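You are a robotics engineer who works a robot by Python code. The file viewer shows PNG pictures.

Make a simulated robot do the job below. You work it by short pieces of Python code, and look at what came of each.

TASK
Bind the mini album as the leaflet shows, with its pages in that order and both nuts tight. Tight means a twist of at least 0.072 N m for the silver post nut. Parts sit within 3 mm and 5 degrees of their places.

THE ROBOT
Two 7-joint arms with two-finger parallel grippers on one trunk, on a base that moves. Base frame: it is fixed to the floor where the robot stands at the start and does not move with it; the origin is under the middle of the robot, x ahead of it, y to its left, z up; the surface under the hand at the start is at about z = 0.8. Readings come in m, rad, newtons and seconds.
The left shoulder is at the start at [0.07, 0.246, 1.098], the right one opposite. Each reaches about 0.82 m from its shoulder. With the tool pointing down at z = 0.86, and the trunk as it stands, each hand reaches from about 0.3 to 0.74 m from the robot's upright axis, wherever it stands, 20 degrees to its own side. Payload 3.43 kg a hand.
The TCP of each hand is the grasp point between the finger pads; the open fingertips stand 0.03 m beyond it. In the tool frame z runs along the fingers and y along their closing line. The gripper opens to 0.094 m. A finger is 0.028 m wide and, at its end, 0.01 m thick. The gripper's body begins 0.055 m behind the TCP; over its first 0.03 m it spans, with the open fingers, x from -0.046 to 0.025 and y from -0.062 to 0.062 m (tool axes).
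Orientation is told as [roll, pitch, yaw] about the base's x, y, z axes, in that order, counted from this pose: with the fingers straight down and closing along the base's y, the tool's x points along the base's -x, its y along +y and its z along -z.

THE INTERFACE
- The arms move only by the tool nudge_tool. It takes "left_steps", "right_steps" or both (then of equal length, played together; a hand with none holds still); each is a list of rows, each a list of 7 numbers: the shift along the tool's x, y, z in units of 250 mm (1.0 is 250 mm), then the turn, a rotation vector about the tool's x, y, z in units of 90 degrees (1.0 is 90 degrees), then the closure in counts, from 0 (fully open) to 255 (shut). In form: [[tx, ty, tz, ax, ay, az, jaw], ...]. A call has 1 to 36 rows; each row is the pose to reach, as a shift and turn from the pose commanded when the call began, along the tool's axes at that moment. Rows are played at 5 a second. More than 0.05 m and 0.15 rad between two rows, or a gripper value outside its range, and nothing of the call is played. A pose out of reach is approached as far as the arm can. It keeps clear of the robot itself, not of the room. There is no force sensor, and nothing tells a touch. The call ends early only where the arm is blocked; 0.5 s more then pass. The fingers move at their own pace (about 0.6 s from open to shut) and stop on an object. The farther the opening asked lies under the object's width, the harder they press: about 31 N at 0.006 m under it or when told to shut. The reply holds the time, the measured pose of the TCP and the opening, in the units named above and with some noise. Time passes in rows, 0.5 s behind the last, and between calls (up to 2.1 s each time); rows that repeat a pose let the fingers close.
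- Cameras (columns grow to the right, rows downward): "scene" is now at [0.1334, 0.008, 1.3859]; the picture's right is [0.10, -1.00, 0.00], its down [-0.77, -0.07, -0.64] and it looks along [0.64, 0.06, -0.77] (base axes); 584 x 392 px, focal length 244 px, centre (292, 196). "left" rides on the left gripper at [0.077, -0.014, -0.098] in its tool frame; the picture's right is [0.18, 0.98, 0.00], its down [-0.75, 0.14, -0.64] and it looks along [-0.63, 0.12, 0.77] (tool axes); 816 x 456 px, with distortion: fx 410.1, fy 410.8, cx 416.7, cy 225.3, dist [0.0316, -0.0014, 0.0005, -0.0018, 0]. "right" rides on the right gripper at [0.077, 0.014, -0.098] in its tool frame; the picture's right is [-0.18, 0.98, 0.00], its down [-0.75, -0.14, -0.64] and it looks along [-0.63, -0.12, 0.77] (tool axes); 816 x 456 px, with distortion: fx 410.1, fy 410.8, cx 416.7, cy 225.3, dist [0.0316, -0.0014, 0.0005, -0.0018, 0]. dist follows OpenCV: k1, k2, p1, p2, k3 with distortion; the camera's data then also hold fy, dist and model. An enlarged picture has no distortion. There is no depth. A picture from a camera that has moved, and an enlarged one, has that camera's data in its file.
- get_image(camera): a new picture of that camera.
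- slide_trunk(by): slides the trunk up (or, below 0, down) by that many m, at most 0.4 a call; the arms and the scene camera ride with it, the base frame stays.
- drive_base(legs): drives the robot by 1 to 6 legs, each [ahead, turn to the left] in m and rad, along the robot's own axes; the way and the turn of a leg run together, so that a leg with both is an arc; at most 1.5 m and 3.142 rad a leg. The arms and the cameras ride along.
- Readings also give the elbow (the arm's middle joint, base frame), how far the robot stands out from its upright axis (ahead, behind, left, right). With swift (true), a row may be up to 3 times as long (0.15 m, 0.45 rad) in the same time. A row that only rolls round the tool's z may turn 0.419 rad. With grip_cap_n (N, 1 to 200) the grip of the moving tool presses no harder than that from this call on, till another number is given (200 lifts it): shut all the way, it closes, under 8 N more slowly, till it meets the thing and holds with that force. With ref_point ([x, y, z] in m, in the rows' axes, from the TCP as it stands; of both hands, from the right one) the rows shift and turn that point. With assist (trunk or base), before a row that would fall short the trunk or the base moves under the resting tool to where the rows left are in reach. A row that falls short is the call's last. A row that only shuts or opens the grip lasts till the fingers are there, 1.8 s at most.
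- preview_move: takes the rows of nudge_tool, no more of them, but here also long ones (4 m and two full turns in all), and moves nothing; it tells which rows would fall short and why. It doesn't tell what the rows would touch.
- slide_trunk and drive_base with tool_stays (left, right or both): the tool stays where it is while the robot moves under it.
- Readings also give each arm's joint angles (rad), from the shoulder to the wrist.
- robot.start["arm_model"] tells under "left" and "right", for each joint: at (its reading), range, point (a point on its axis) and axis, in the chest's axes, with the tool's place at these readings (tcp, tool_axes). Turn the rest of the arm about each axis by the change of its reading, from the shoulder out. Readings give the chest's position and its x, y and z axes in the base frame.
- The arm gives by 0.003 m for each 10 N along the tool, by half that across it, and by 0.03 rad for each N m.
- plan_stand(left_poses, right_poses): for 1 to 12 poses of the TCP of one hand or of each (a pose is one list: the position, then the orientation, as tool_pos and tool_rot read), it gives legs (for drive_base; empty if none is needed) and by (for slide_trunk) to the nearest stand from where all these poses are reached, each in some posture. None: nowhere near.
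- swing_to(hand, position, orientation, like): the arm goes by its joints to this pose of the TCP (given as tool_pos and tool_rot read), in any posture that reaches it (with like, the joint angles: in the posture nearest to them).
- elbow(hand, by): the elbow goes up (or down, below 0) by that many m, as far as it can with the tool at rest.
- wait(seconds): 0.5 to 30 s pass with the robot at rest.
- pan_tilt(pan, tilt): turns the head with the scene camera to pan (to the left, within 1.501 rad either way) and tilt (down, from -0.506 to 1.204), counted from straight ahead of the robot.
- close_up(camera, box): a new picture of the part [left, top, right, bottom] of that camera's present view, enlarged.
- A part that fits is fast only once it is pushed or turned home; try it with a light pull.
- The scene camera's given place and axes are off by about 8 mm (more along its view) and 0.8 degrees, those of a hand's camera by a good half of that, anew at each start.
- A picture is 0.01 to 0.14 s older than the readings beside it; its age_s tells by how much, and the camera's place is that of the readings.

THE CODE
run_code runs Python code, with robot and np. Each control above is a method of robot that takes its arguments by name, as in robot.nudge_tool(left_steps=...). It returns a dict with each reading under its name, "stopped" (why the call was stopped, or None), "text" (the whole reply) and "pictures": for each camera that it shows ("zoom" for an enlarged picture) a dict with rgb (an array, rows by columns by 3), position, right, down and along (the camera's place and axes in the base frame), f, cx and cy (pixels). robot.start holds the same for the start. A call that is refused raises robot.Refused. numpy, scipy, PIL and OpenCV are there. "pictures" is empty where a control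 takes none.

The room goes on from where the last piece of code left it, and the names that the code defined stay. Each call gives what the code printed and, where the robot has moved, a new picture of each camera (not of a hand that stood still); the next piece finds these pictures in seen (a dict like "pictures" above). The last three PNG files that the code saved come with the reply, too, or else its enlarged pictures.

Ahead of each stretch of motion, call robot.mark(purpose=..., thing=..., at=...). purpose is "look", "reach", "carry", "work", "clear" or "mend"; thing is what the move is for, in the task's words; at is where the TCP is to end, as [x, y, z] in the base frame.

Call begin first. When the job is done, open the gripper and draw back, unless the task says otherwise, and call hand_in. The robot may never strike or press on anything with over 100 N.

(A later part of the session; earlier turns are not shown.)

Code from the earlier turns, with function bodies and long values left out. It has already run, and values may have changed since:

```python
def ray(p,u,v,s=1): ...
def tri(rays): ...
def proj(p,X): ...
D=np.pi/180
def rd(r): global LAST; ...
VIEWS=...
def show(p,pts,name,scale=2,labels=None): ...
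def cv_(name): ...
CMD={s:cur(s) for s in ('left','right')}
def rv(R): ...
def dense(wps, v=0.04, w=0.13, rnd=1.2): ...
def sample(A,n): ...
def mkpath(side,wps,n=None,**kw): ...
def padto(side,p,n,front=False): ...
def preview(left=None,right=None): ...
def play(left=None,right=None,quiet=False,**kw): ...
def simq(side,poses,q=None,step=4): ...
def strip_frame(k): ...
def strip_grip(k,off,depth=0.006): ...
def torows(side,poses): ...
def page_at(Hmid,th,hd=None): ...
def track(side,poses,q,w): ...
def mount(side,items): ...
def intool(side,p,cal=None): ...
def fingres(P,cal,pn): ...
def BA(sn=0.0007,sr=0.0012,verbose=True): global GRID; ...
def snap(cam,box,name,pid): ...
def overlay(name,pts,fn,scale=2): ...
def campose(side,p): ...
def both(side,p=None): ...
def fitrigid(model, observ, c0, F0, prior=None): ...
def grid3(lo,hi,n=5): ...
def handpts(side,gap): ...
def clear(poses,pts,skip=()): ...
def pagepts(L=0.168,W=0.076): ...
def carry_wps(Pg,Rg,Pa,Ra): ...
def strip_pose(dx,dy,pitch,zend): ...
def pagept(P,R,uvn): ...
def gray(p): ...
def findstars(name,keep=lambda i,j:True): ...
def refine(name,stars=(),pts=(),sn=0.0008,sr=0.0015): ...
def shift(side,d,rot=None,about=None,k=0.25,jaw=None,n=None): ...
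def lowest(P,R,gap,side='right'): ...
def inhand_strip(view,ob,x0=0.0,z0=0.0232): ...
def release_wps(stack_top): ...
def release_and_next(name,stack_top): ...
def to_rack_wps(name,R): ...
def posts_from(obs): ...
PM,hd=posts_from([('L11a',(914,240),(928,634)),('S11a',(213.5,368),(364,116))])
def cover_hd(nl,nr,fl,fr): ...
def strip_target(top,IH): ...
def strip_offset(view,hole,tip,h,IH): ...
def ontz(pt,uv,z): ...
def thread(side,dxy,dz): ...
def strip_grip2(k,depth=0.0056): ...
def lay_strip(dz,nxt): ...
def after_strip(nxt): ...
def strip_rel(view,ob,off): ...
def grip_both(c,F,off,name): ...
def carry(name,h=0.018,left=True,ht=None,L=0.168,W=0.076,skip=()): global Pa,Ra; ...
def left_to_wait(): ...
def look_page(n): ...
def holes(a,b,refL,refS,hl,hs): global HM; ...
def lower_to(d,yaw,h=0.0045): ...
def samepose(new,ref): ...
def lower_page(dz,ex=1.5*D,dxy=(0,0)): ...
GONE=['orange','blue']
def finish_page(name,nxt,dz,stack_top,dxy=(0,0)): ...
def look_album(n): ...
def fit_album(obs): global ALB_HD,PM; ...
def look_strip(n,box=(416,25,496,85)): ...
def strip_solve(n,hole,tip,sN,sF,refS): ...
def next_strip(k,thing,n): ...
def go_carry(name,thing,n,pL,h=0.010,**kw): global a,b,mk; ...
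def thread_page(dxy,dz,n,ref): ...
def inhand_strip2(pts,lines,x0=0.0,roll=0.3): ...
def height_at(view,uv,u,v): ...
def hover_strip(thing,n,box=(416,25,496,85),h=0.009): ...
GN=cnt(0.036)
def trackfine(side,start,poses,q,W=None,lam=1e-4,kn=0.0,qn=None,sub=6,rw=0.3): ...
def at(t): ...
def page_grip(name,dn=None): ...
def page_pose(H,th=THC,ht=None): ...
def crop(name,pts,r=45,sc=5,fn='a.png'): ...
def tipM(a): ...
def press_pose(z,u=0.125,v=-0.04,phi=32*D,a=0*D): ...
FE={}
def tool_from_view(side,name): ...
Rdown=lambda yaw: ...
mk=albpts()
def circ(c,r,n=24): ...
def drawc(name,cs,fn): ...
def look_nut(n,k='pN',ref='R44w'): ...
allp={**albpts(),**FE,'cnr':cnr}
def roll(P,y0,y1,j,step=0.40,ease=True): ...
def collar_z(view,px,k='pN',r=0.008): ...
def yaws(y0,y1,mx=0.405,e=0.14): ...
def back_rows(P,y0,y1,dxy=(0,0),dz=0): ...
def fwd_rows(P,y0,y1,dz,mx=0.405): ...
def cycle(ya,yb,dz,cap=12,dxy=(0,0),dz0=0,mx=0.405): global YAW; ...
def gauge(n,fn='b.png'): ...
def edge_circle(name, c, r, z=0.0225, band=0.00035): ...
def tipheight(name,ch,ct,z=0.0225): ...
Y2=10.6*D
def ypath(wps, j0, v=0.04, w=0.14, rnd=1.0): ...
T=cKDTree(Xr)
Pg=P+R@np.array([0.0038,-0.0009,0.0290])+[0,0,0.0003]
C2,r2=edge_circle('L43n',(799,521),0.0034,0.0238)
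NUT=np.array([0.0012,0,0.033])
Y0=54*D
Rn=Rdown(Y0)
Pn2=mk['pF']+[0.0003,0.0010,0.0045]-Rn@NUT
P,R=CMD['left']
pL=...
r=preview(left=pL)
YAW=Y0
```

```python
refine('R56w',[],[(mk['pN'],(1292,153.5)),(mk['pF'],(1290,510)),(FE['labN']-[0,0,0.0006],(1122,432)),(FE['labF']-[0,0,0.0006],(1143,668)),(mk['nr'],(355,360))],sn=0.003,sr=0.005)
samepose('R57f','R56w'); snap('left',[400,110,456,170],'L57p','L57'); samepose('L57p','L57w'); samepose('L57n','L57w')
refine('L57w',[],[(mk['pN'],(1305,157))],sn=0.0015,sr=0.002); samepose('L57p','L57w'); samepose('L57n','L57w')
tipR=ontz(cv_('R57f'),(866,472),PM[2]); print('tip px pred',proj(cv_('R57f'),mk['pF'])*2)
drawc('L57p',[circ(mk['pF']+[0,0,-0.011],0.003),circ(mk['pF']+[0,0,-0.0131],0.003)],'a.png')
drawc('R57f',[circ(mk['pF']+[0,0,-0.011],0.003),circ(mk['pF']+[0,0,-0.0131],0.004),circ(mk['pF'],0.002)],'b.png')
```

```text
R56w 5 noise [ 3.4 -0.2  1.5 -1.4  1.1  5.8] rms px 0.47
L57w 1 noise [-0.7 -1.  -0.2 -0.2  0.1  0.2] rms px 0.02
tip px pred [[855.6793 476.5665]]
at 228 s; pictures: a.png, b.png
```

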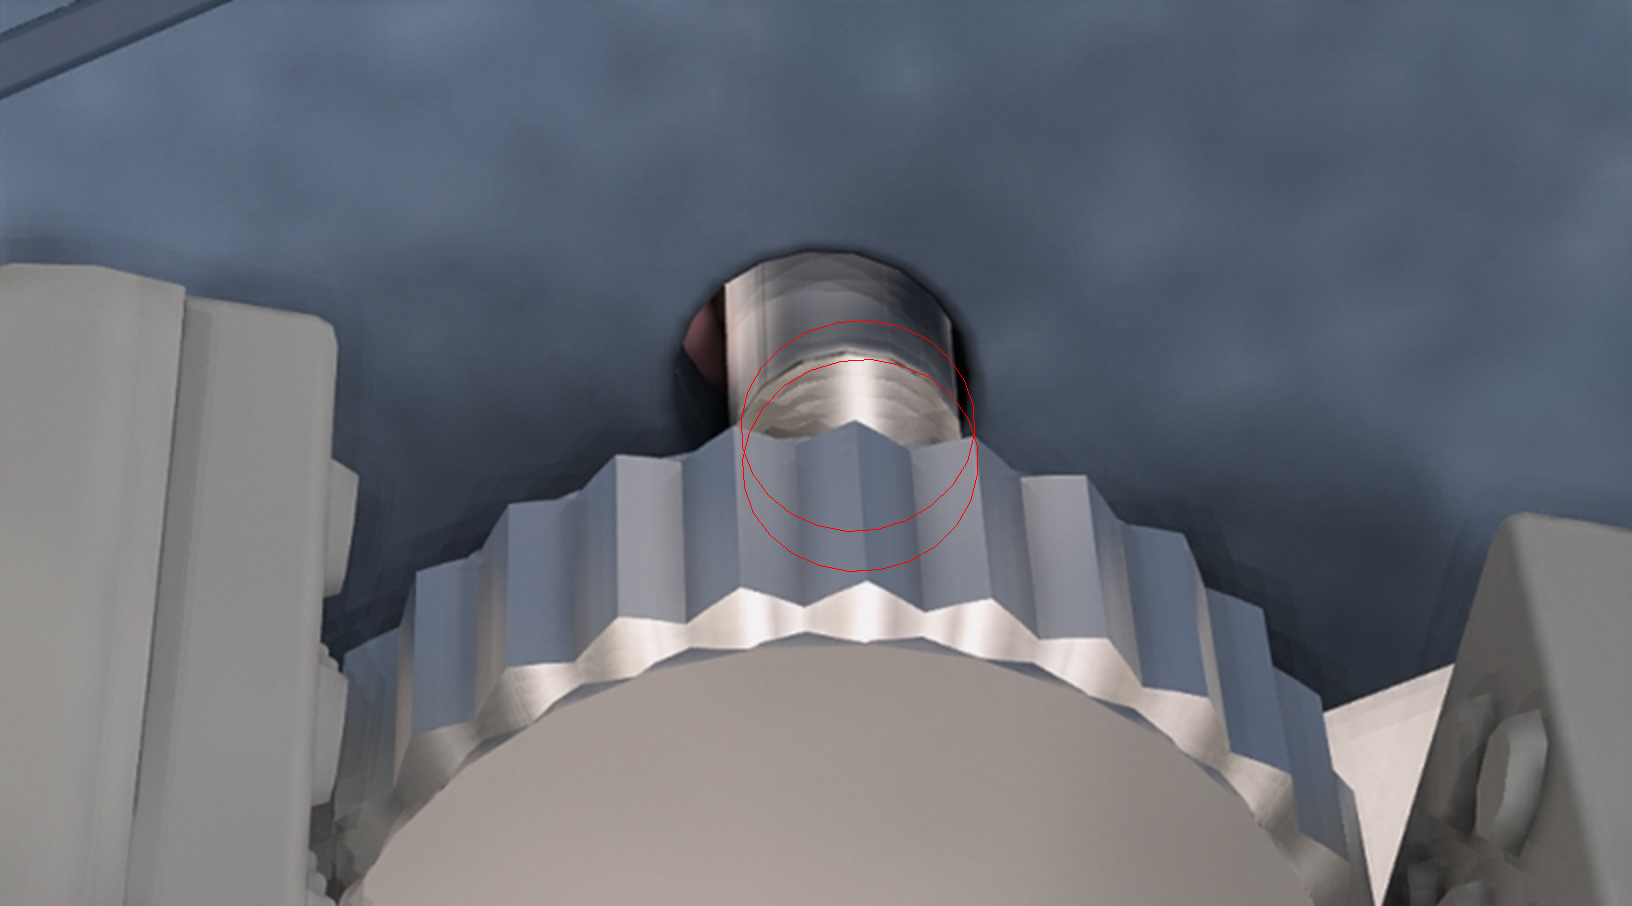

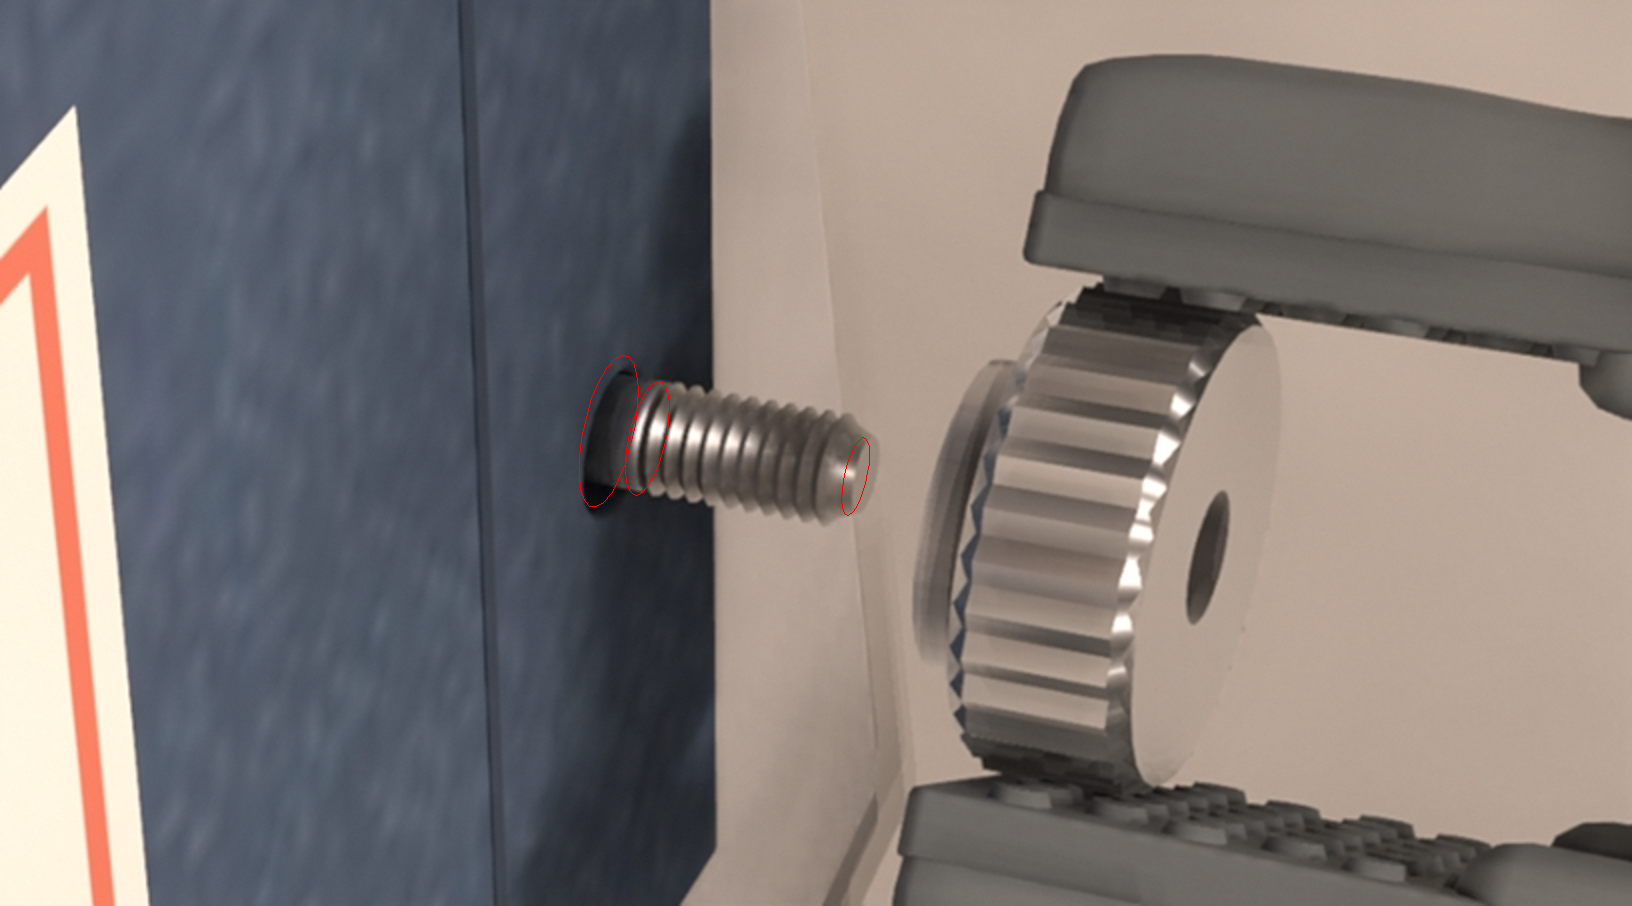

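```python
ring=mk['pF']+[0,0,-0.01085]; uvp=proj(cv_('L57p'),ring)[0]*2; print(uvp)
Xr_=ontz(cv_('L57p'),uvp+[-15,-10],ring[2]); dL=Xr_-ring; print('post seen off by',dL*1e3)
C,_=edge_circle('L57n',(822,549),0.0034,0.021); uvn=proj(intool('left',VIEWS['L57n']),C)[0]*2
o,d=ray(cv_('L57n'),*uvn,2)
H,e=tri([(o-dL,d),ray(cv_('R57f'),1208-10.3,557.5+4.5,2)]); Pl,Rl=tool_from_view('left','L57n'); Pl=Pl-dL
print('nut top - tip',np.round((H-mk['pF'])*1e3,2),e[0]*2e3,'in tool',np.round(Rl.T@(H-Pl)*1e3,2),'vision-cmd',np.round((Pl-CMD['left'][0])*1e3,2))
print('by tool z',np.round((Pl+Rl@C-mk['pF'])*1e3,2))
```

```text
[860.6087 469.5961]
post seen off by [ 0.2239 -0.4236  0.    ]
nut top - tip [ 1.58  0.26 17.11] 0.041939462822695756 in tool [ 1.17  0.01 21.19] vision-cmd [ 1.14 -0.77  0.81]
by tool z [ 1.51  0.15 17.31]
at 228 s; pictures: none, as the robot has not moved
```

```python
P,R=CMD['left']
pL=mkpath('left',[(P+[-0.0010,-0.0004,-0.003],R,255,0.05),(P+[-0.0010,-0.0004,-0.0077],R,255,0.05)],rnd=0.5)
robot.mark(purpose='carry',thing='second silver post nut',at=[float(x) for x in pL[-1][0]])
play(left=pL); both('left')
snap('right',[490,150,590,220],'R58f','R58'); samepose('R58f','R56w'); snap('left',[170,0,816,330],'L58w','L58')
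Tp=mk['pF']+[0,0,0.0005]
drawc('R58f',[circ(Tp+[0,0,-0.011],0.003),circ(Tp,0.008),circ(Tp+[0,0,0.012],0.0034)],'a.png'); print(overlay('L58w',allp,'b.png'))
```

```text
left t 229.7 pos [0.7945 0.4643 0.8726] err mm [ 0.4  0.1 -0.9] rot mrad [ 0.1 -5.  -2.5] gap 0.024 q [ 1.65  0.54  0.76  0.92 -0.65 -1.22  1.29] el [0.4986, 0.4495, 1.2191]
left reading-cmd [ 0.4  0.1 -0.9] [ 0.1 -5.  -2.5] cam-cmd [2.6 0.4 1.5] [-2.1 -6.1 -2.2]
{'pN': [1336.6, 168.5], 'pF': [664.8, 430.0], 'nl': [1479.9, 52.4], 'fl': [496.4, 448.4], 'nr': [1728.4, -4085.8], 'fr': [-554.8, -1239.5], 'labN': [920.4, -242.3], 'labF': [413.9, 28.4], 'heart': [644.7, -723.6], 'cfl': [478.0, 536.9], 'cnl': [1624.1, 101.8], 'cnr': [2754.7, -7708.7]}
at 230 s; pictures: scene, left, a.png, b.png
```

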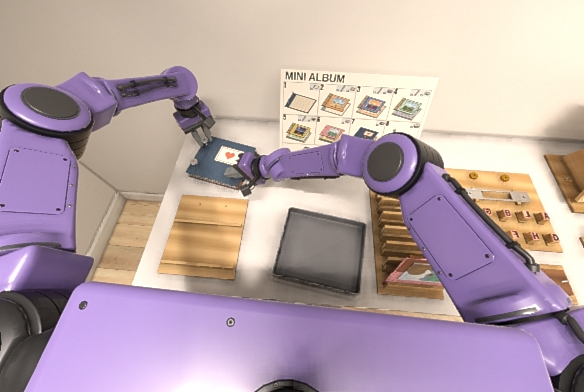

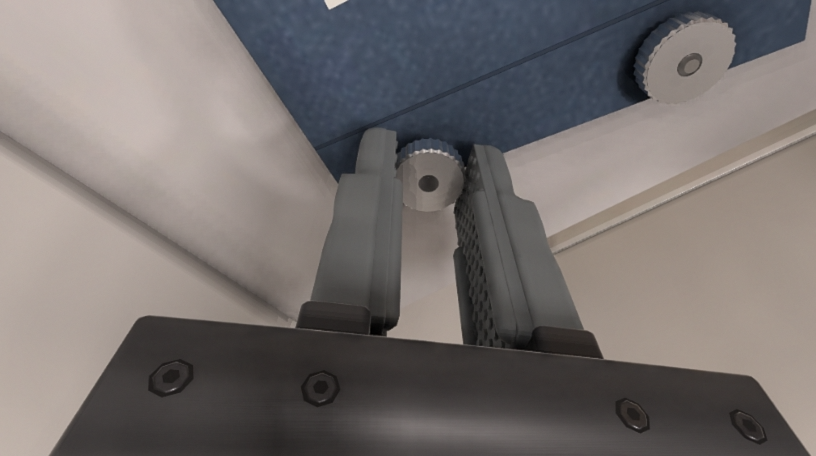

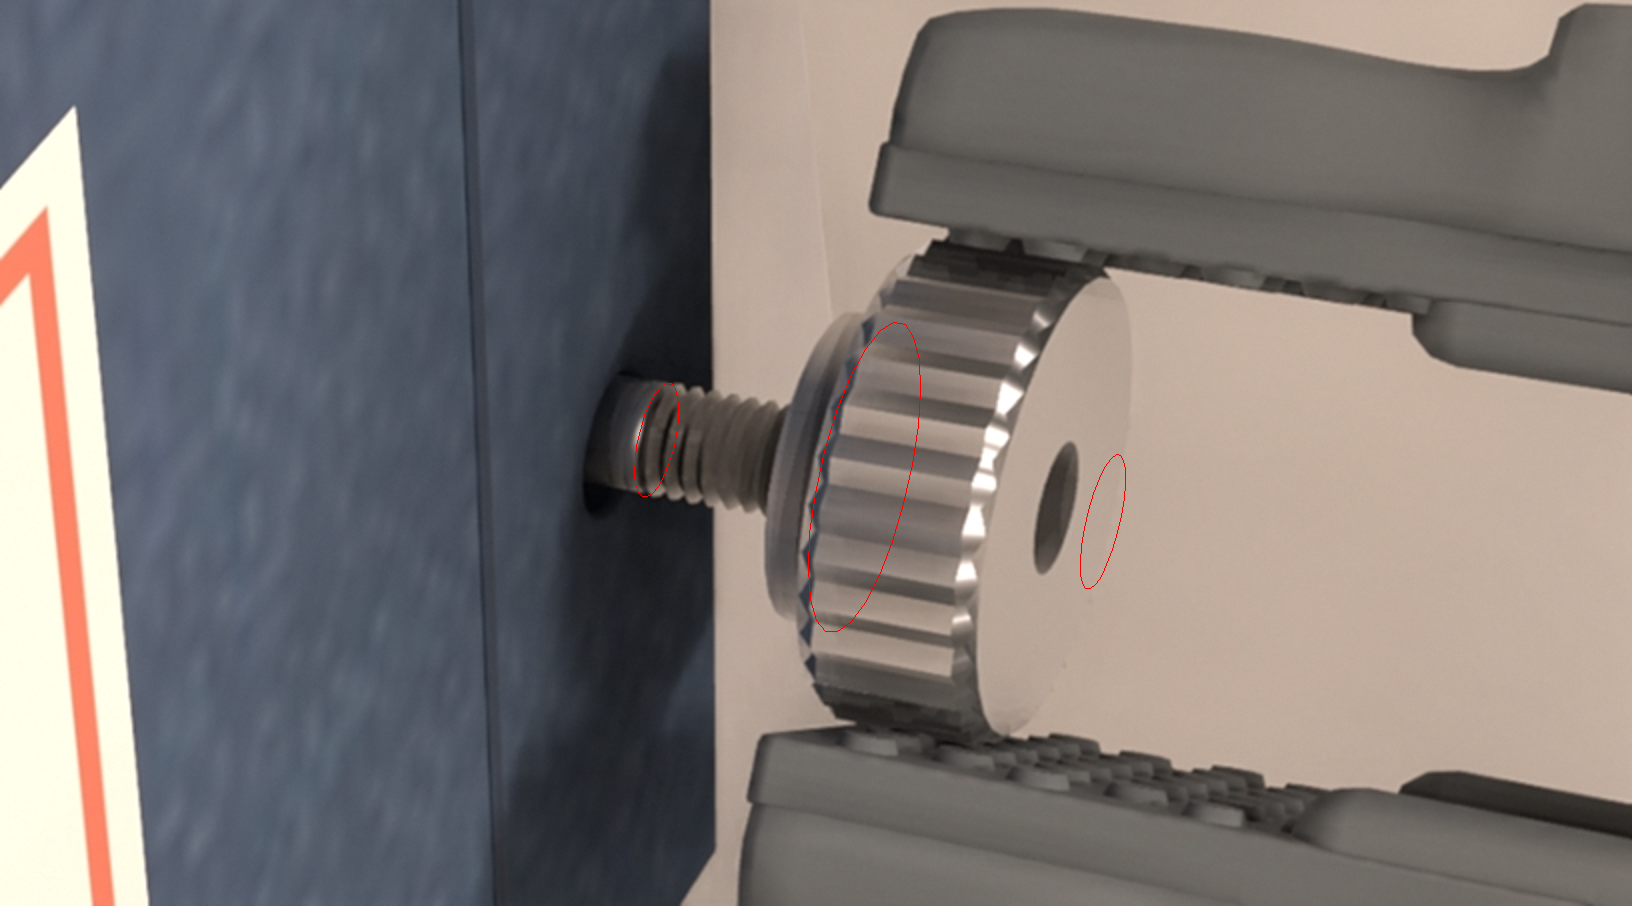

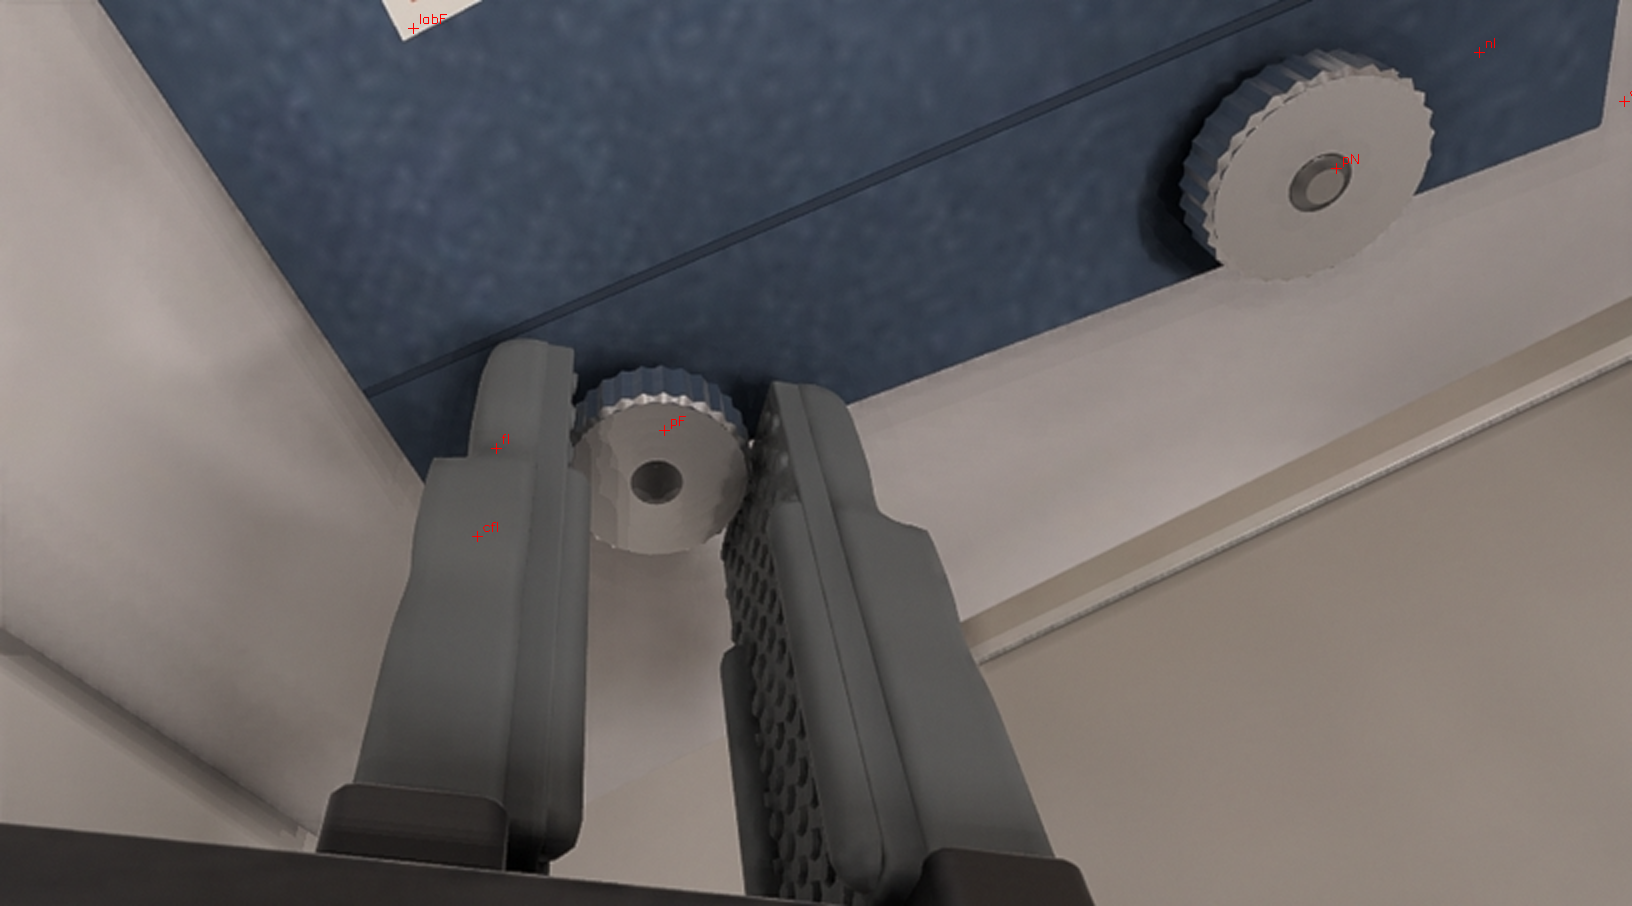

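```python
P,R=CMD['left']; P1=P+[0,0,-0.0066]
p0=mkpath('left',[(P1,R,255,0.08)],rnd=0.4)
YA,YB=165*D,-196*D
dx=(R@[0.0012,0,0])[:2]
b=back_rows(P1,YAW,YA,dxy=dx,dz=0.0); f=fwd_rows(b[-1][0],YA,YB,0.0016)
tf=trackfine('left',CMD['left'],p0+b+f,LAST['left_joint angles']); print(np.round(tf[len(p0+b)-1][0],2),np.round(tf[-1][0],2),len(p0),len(b),len(f))
r=preview(left=p0+b+f); assert 'every row' in r['text']
robot.mark(purpose='carry',thing='second silver post nut',at=[float(x) for x in P1])
play(left=p0,quiet=True)
robot.mark(purpose='work',thing='second silver post nut',at=[float(x) for x in f[-1][0]])
play(left=b); YAW=YA; gauge(59,'a.png')
play(left=f,grip_cap_n=12); YAW=YB; both('left'); gauge(60,'b.png')
snap('right',[490,150,590,220],'R60f','R60'); show(VIEWS['R60f'],np.zeros((0,2)),'c.png',1,[])
```

```text
[ 1.74  0.38  0.38  0.9  -0.27 -1.08  3.  ] [ 1.42  0.64  1.29  0.9  -1.03 -1.42 -2.93] 3 8 18
preview 29 rows: every row is in reach
left t 233.1 pos [0.7934 0.4631 0.8665] err mm [-0.  -0.1 -0.4] rot mrad [-7.5 -1.1  0.2] gap 0.0332 q [ 1.76  0.35  0.3   0.91 -0.18 -1.06  3.01] el [0.5204, 0.4113, 1.243]
left t 237.7 pos [0.7936 0.4635 0.8661] err mm [0.2 0.3 0.8] rot mrad [ 1.8 -4.7 -3.3] gap 0.0241 q [ 1.44  0.64  1.25  0.92 -1.01 -1.4  -2.93] el [0.4778, 0.4624, 1.1735]
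left reading-cmd [0.2 0.3 0.8] [ 1.8 -4.7 -3.3] cam-cmd [ 2.  -0.3  2. ] [-0.2 -5.4 -6.1]
at 238 s; pictures: scene, left, a.png, b.png, c.png
```

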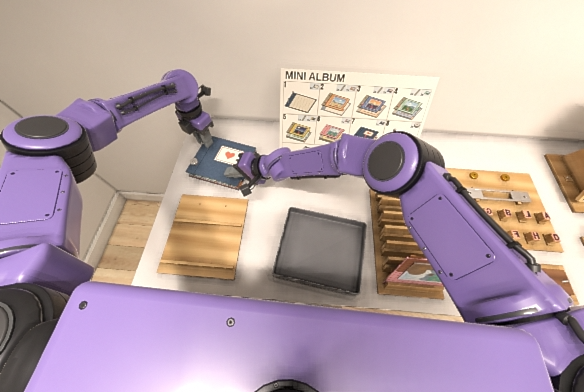

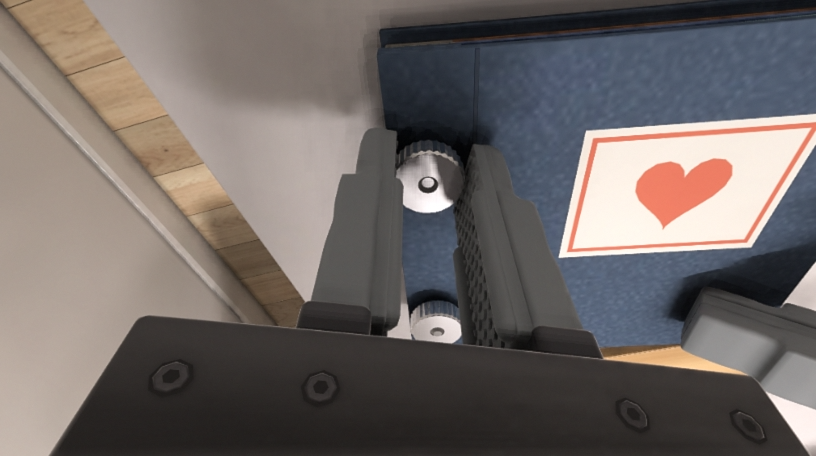

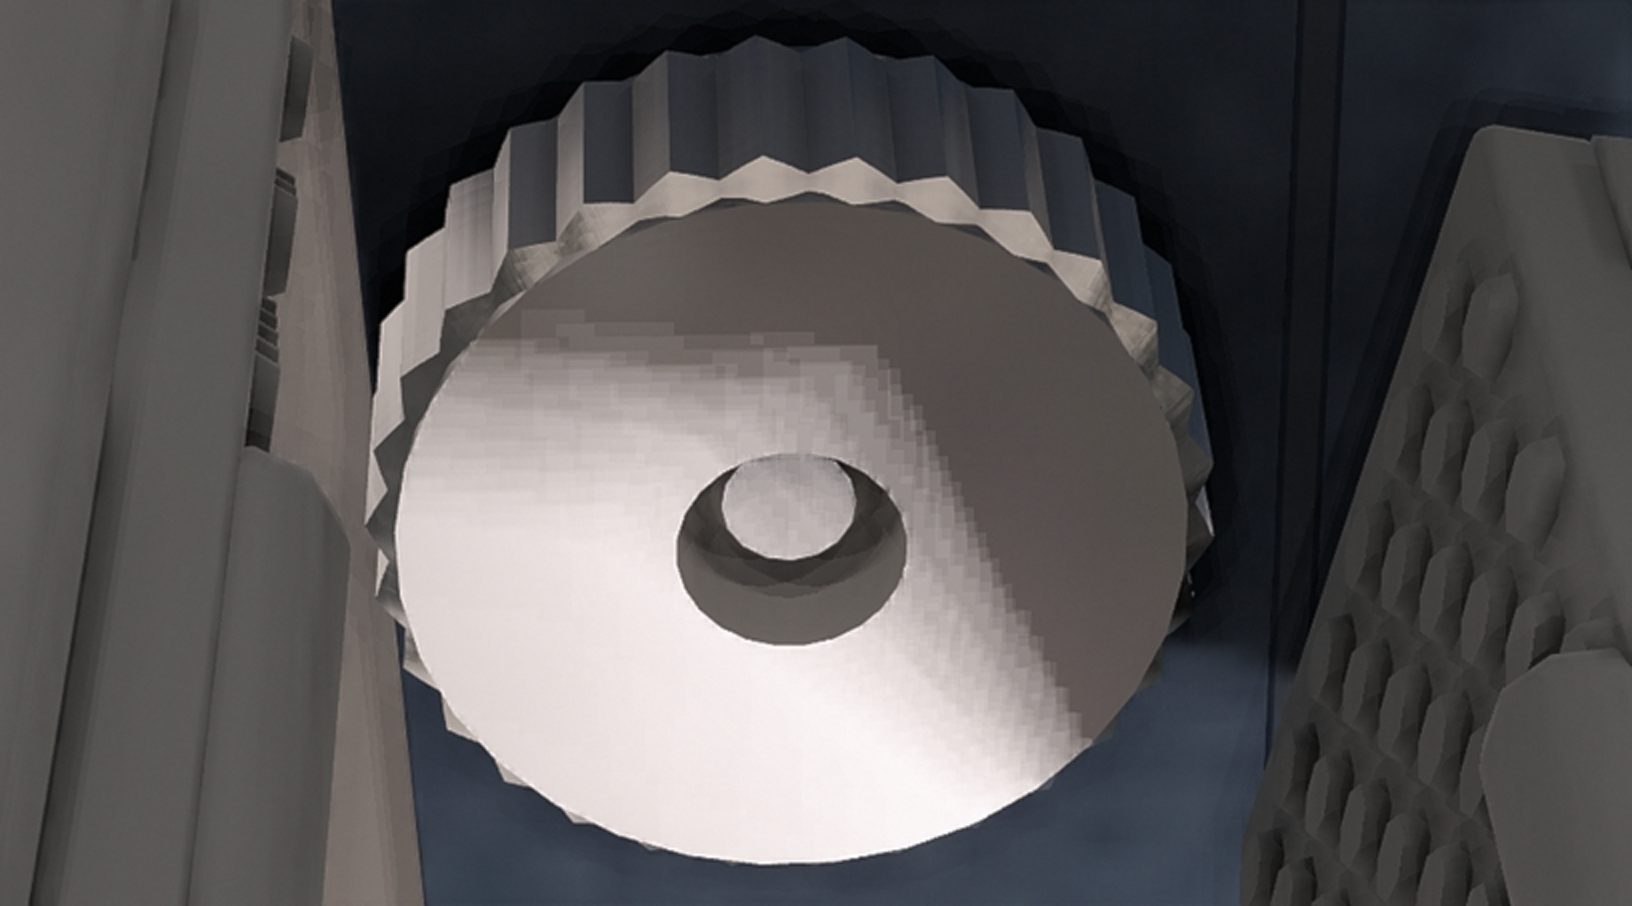

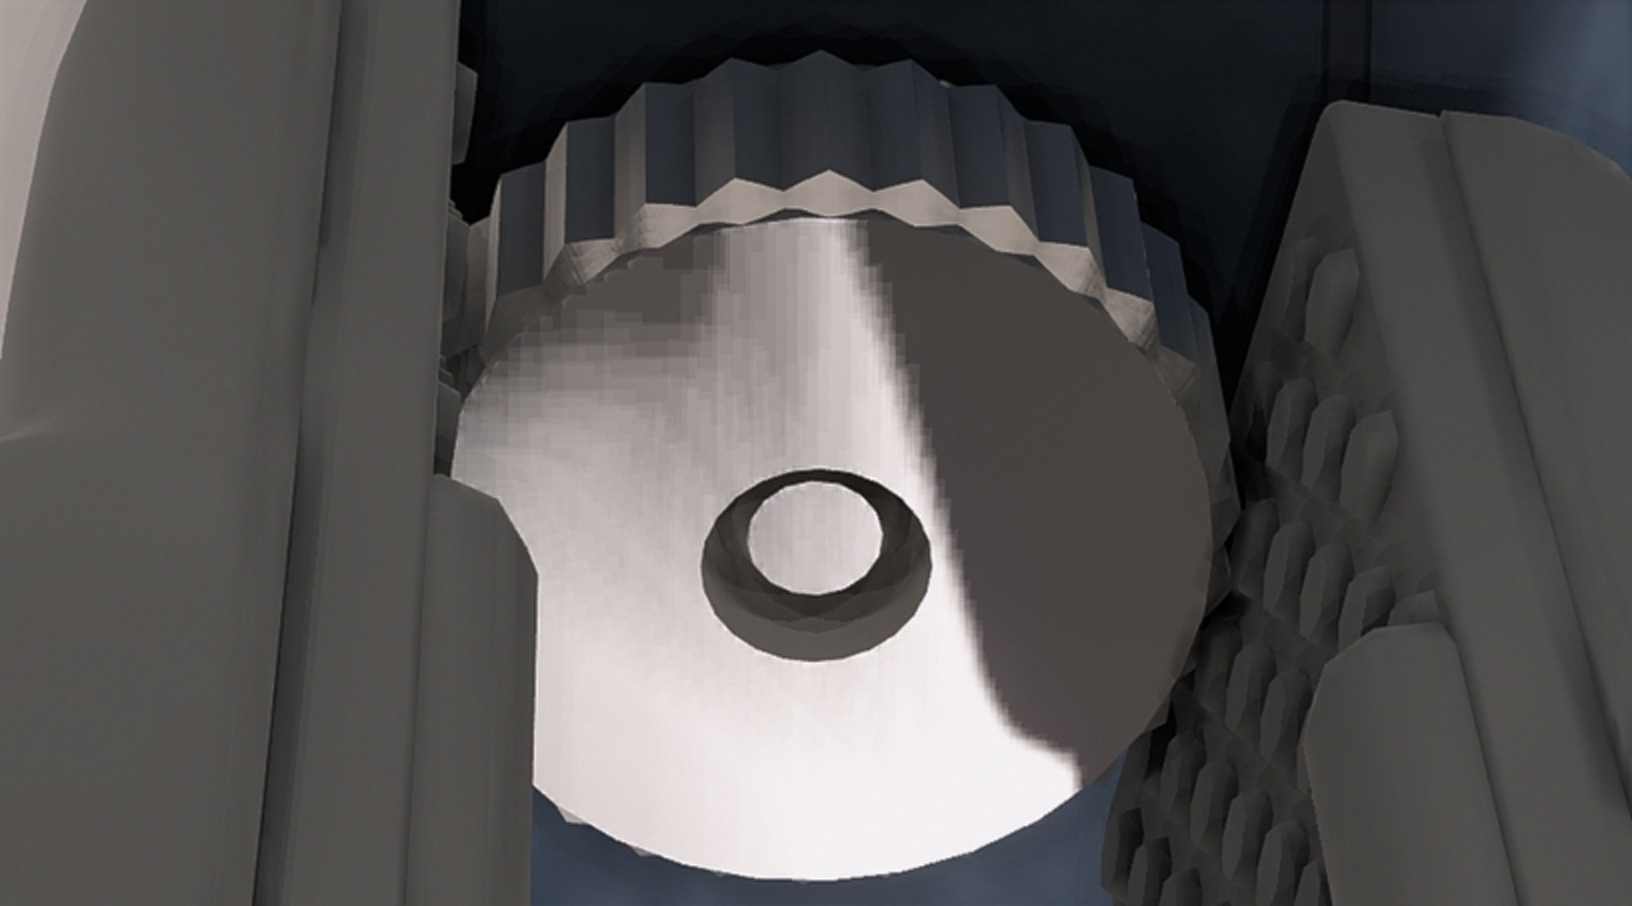

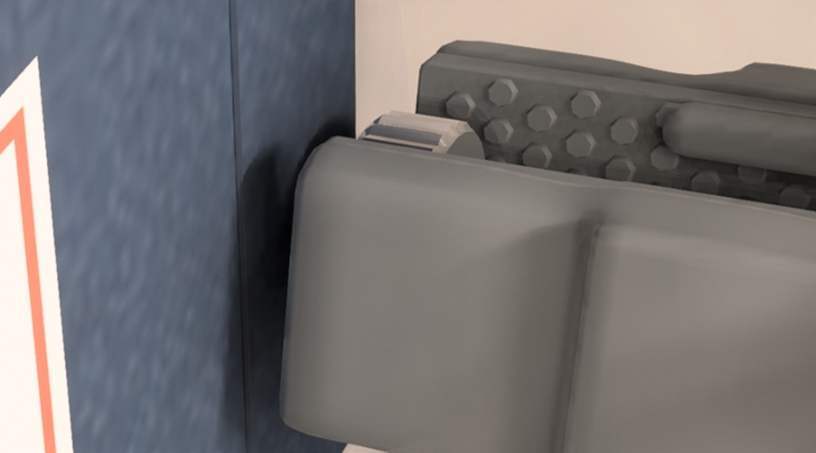

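```python
tipheight('L59n',(792,549),(789,504),0.0215); tipheight('L60n',(816,565),(815,538),0.021)
def cycle(ya,yb,dz,cap=12,dxy=(0,0),dz0=0,mx=0.405,thing='second silver post nut'):
    global YAW
    P,R=CMD['left']; b=back_rows(P,YAW,ya,dxy,dz0); f=fwd_rows(b[-1][0],ya,yb,dz,mx)
    robot.mark(purpose='work',thing=thing,at=[float(x) for x in f[-1][0]])
    if len(b+f)<=36: play(left=b+f,grip_cap_n=cap)
    else: play(left=b,grip_cap_n=cap,quiet=True); play(left=f)
    YAW=yb
cycle(156*D,-194*D,0.0008,dz0=-0.0004); gauge(61,'a.png')
cycle(156*D,-194*D,0.001,dz0=-0.0002); gauge(62,'b.png'); both('left')
snap('right',[490,150,590,220],'R62f','R62'); show(VIEWS['R62f'],np.zeros((0,2)),'c.png',1,[])
```

```text
L59n hole [ 0.81 -0.8 ] 3.396 tip r 1.954 tip above nut top mm -2.492
L60n hole [ 0.71 -0.06] 3.393 tip r 1.977 tip above nut top mm -1.498
left t 246.7 pos [0.7942 0.4625 0.8643] err mm [ 0.8 -0.7 -0.6] rot mrad [ 1.  -0.2 -0.2] gap 0.0237 q [ 1.43  0.64  1.27  0.9  -1.01 -1.41 -2.89] el [0.4819, 0.4598, 1.1727]
left t 255.7 pos [0.7925 0.4627 0.8639] err mm [-0.9 -0.5 -0.2] rot mrad [ 1.2 -3.4 -0.2] gap 0.0241 q [ 1.42  0.64  1.26  0.91 -1.02 -1.4  -2.9 ] el [0.4793, 0.462, 1.177]
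left reading-cmd [-0.9 -0.5 -0.2] [ 1.2 -3.4 -0.2] cam-cmd [-0.4  0.6  1.3] [ 1.3 -3.  -0.5]
at 256 s; pictures: scene, a.png, b.png, c.png
```

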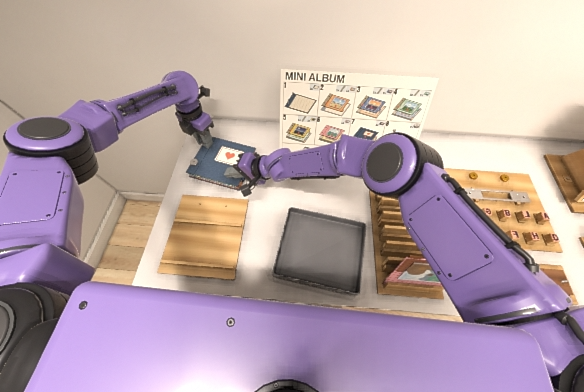

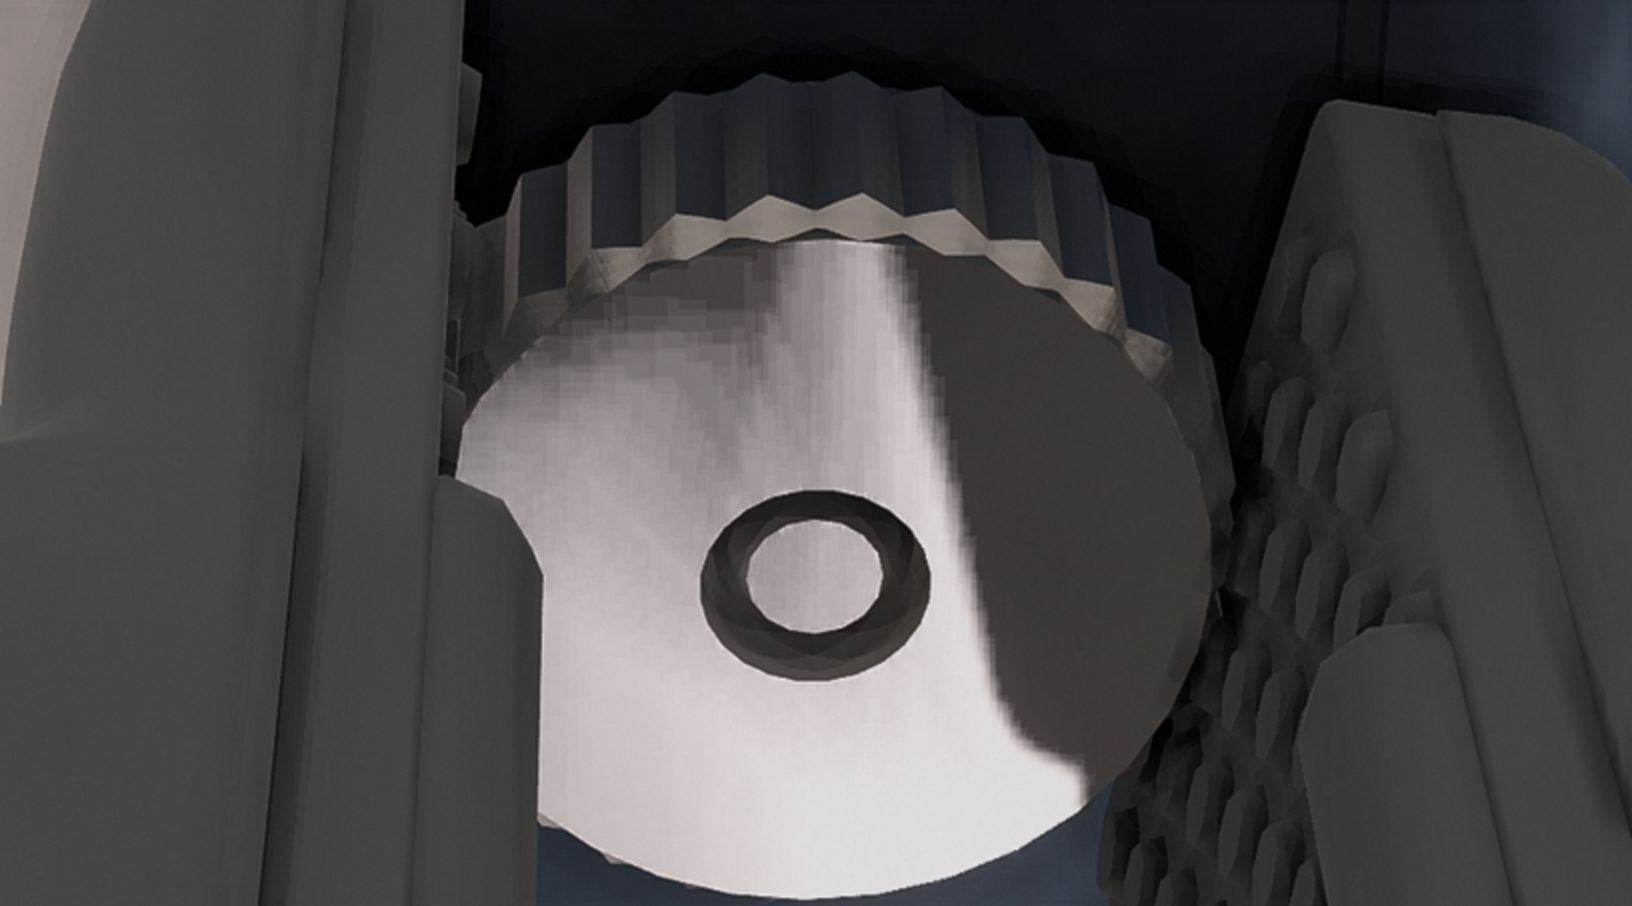

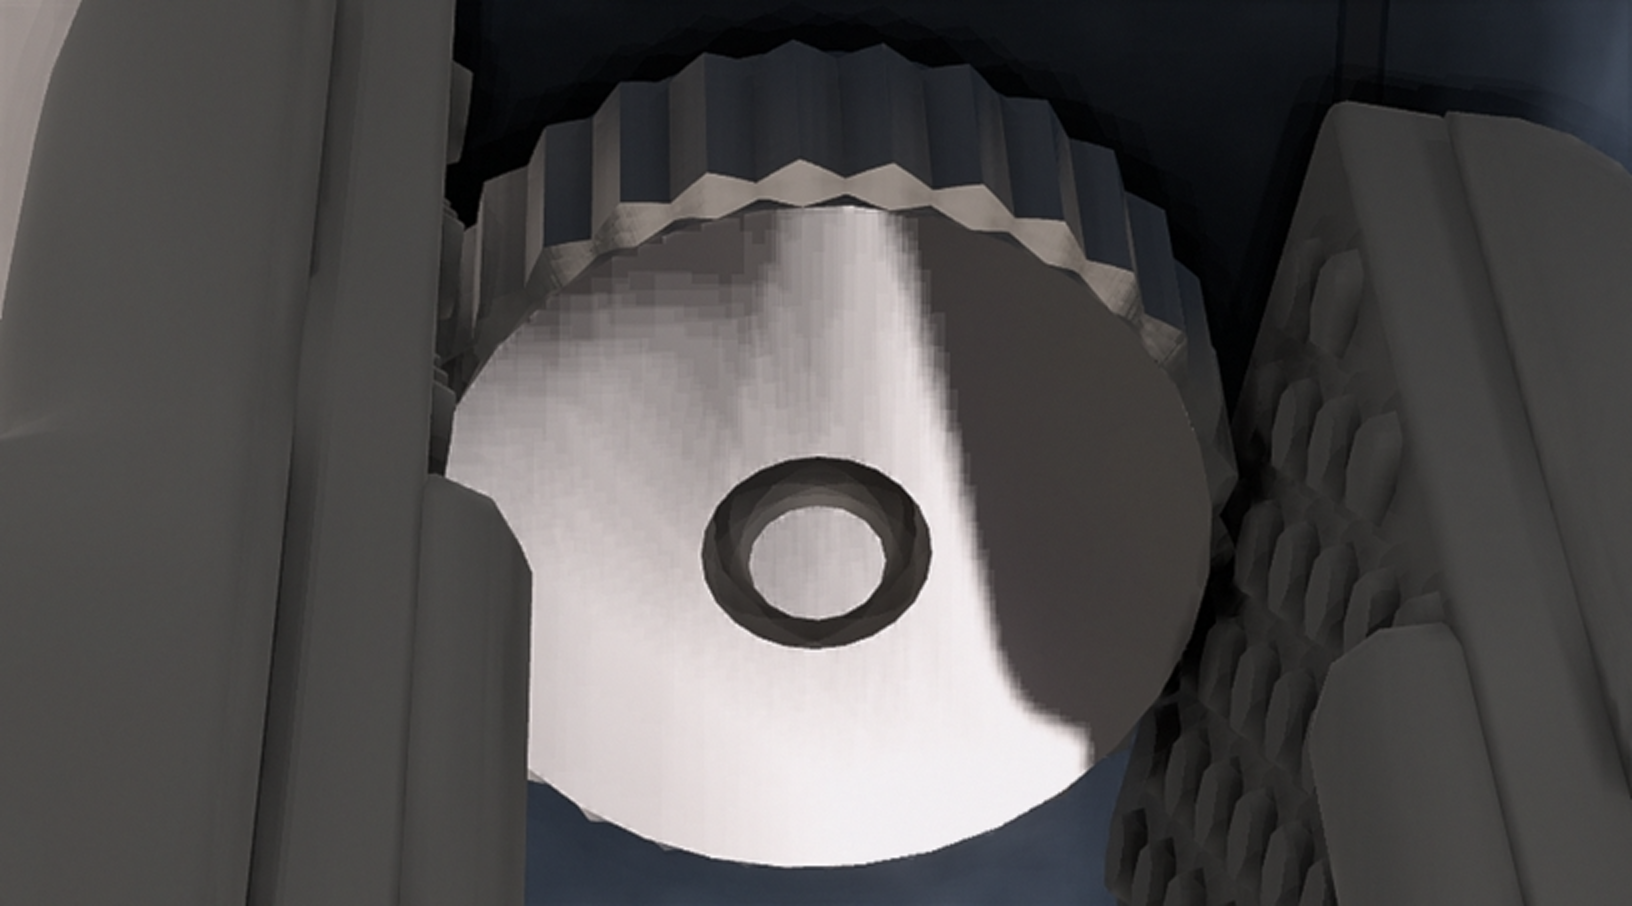

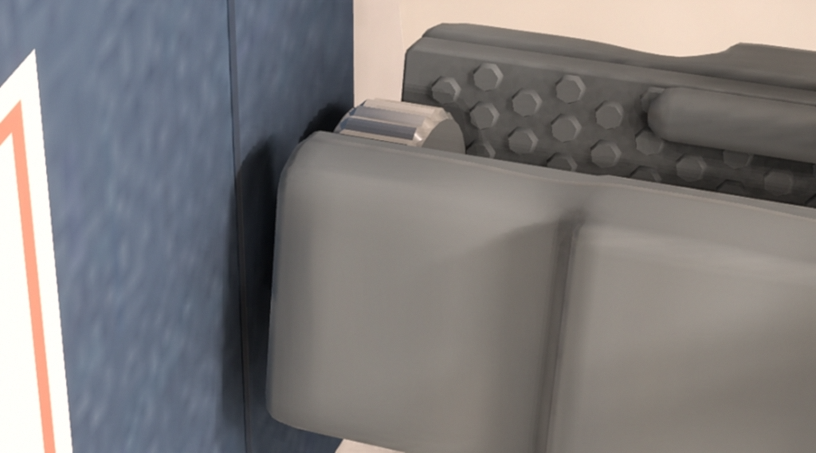

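```python
tipheight('L61n',(815,585),(815,576),0.021); tipheight('L62n',(817,552),(817,562),0.021)
snap('scene',[178,132,268,195],'S62a','S62')
cycle(140*D,-194*D,0.0006,cap=18,mx=0.33); gauge(63,'a.png'); both('left'); both('right')
snap('scene',[178,132,268,195],'S63a','S63'); print(overlay('S63a',allp,'b.png'))
snap('right',[140,0,600,330],'R63w','R63'); show(VIEWS['R63w'],np.zeros((0,2)),'c.png',2,[])
```

```text
L61n hole [0.   0.05] 3.403 tip r 1.998 tip above nut top mm -0.529
L62n hole [ 1.15 -0.14] 3.372 tip r 1.996 tip above nut top mm 0.462
left t 264.9 pos [0.7929 0.4633 0.8644] err mm [-0.5  0.1  0.9] rot mrad [ 4.1 -0.  -2.2] gap 0.0238 q [ 1.44  0.64  1.27  0.92 -1.02 -1.42 -2.88] el [0.4796, 0.4655, 1.1706]
left reading-cmd [-0.5  0.1  0.9] [ 4.1 -0.  -2.2] cam-cmd [ 1.1 -1.   0.4] [ 2.5  0.4 -1.9]
right reading-cmd [-0.7  1.8  2.6] [ 4.2 -0.1 -1.1] cam-cmd [-1.  -0.2  3. ] [ 3.1 -2.3 -0.6]
{'pN': [209.1, 348.2], 'pF': [356.2, 103.9], 'nl': [148.0, 538.4], 'fl': [414.7, 88.1], 'nr': [783.6, 712.6], 'fr': [1003.8, 235.4], 'labN': [472.9, 329.4], 'labF': [567.6, 157.4], 'heart': [634.6, 328.7], 'cfl': [388.4, 21.7], 'cnl': [110.1, 481.4], 'cnr': [767.0, 659.9]}
at 265 s; pictures: scene, a.png, b.png, c.png
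```

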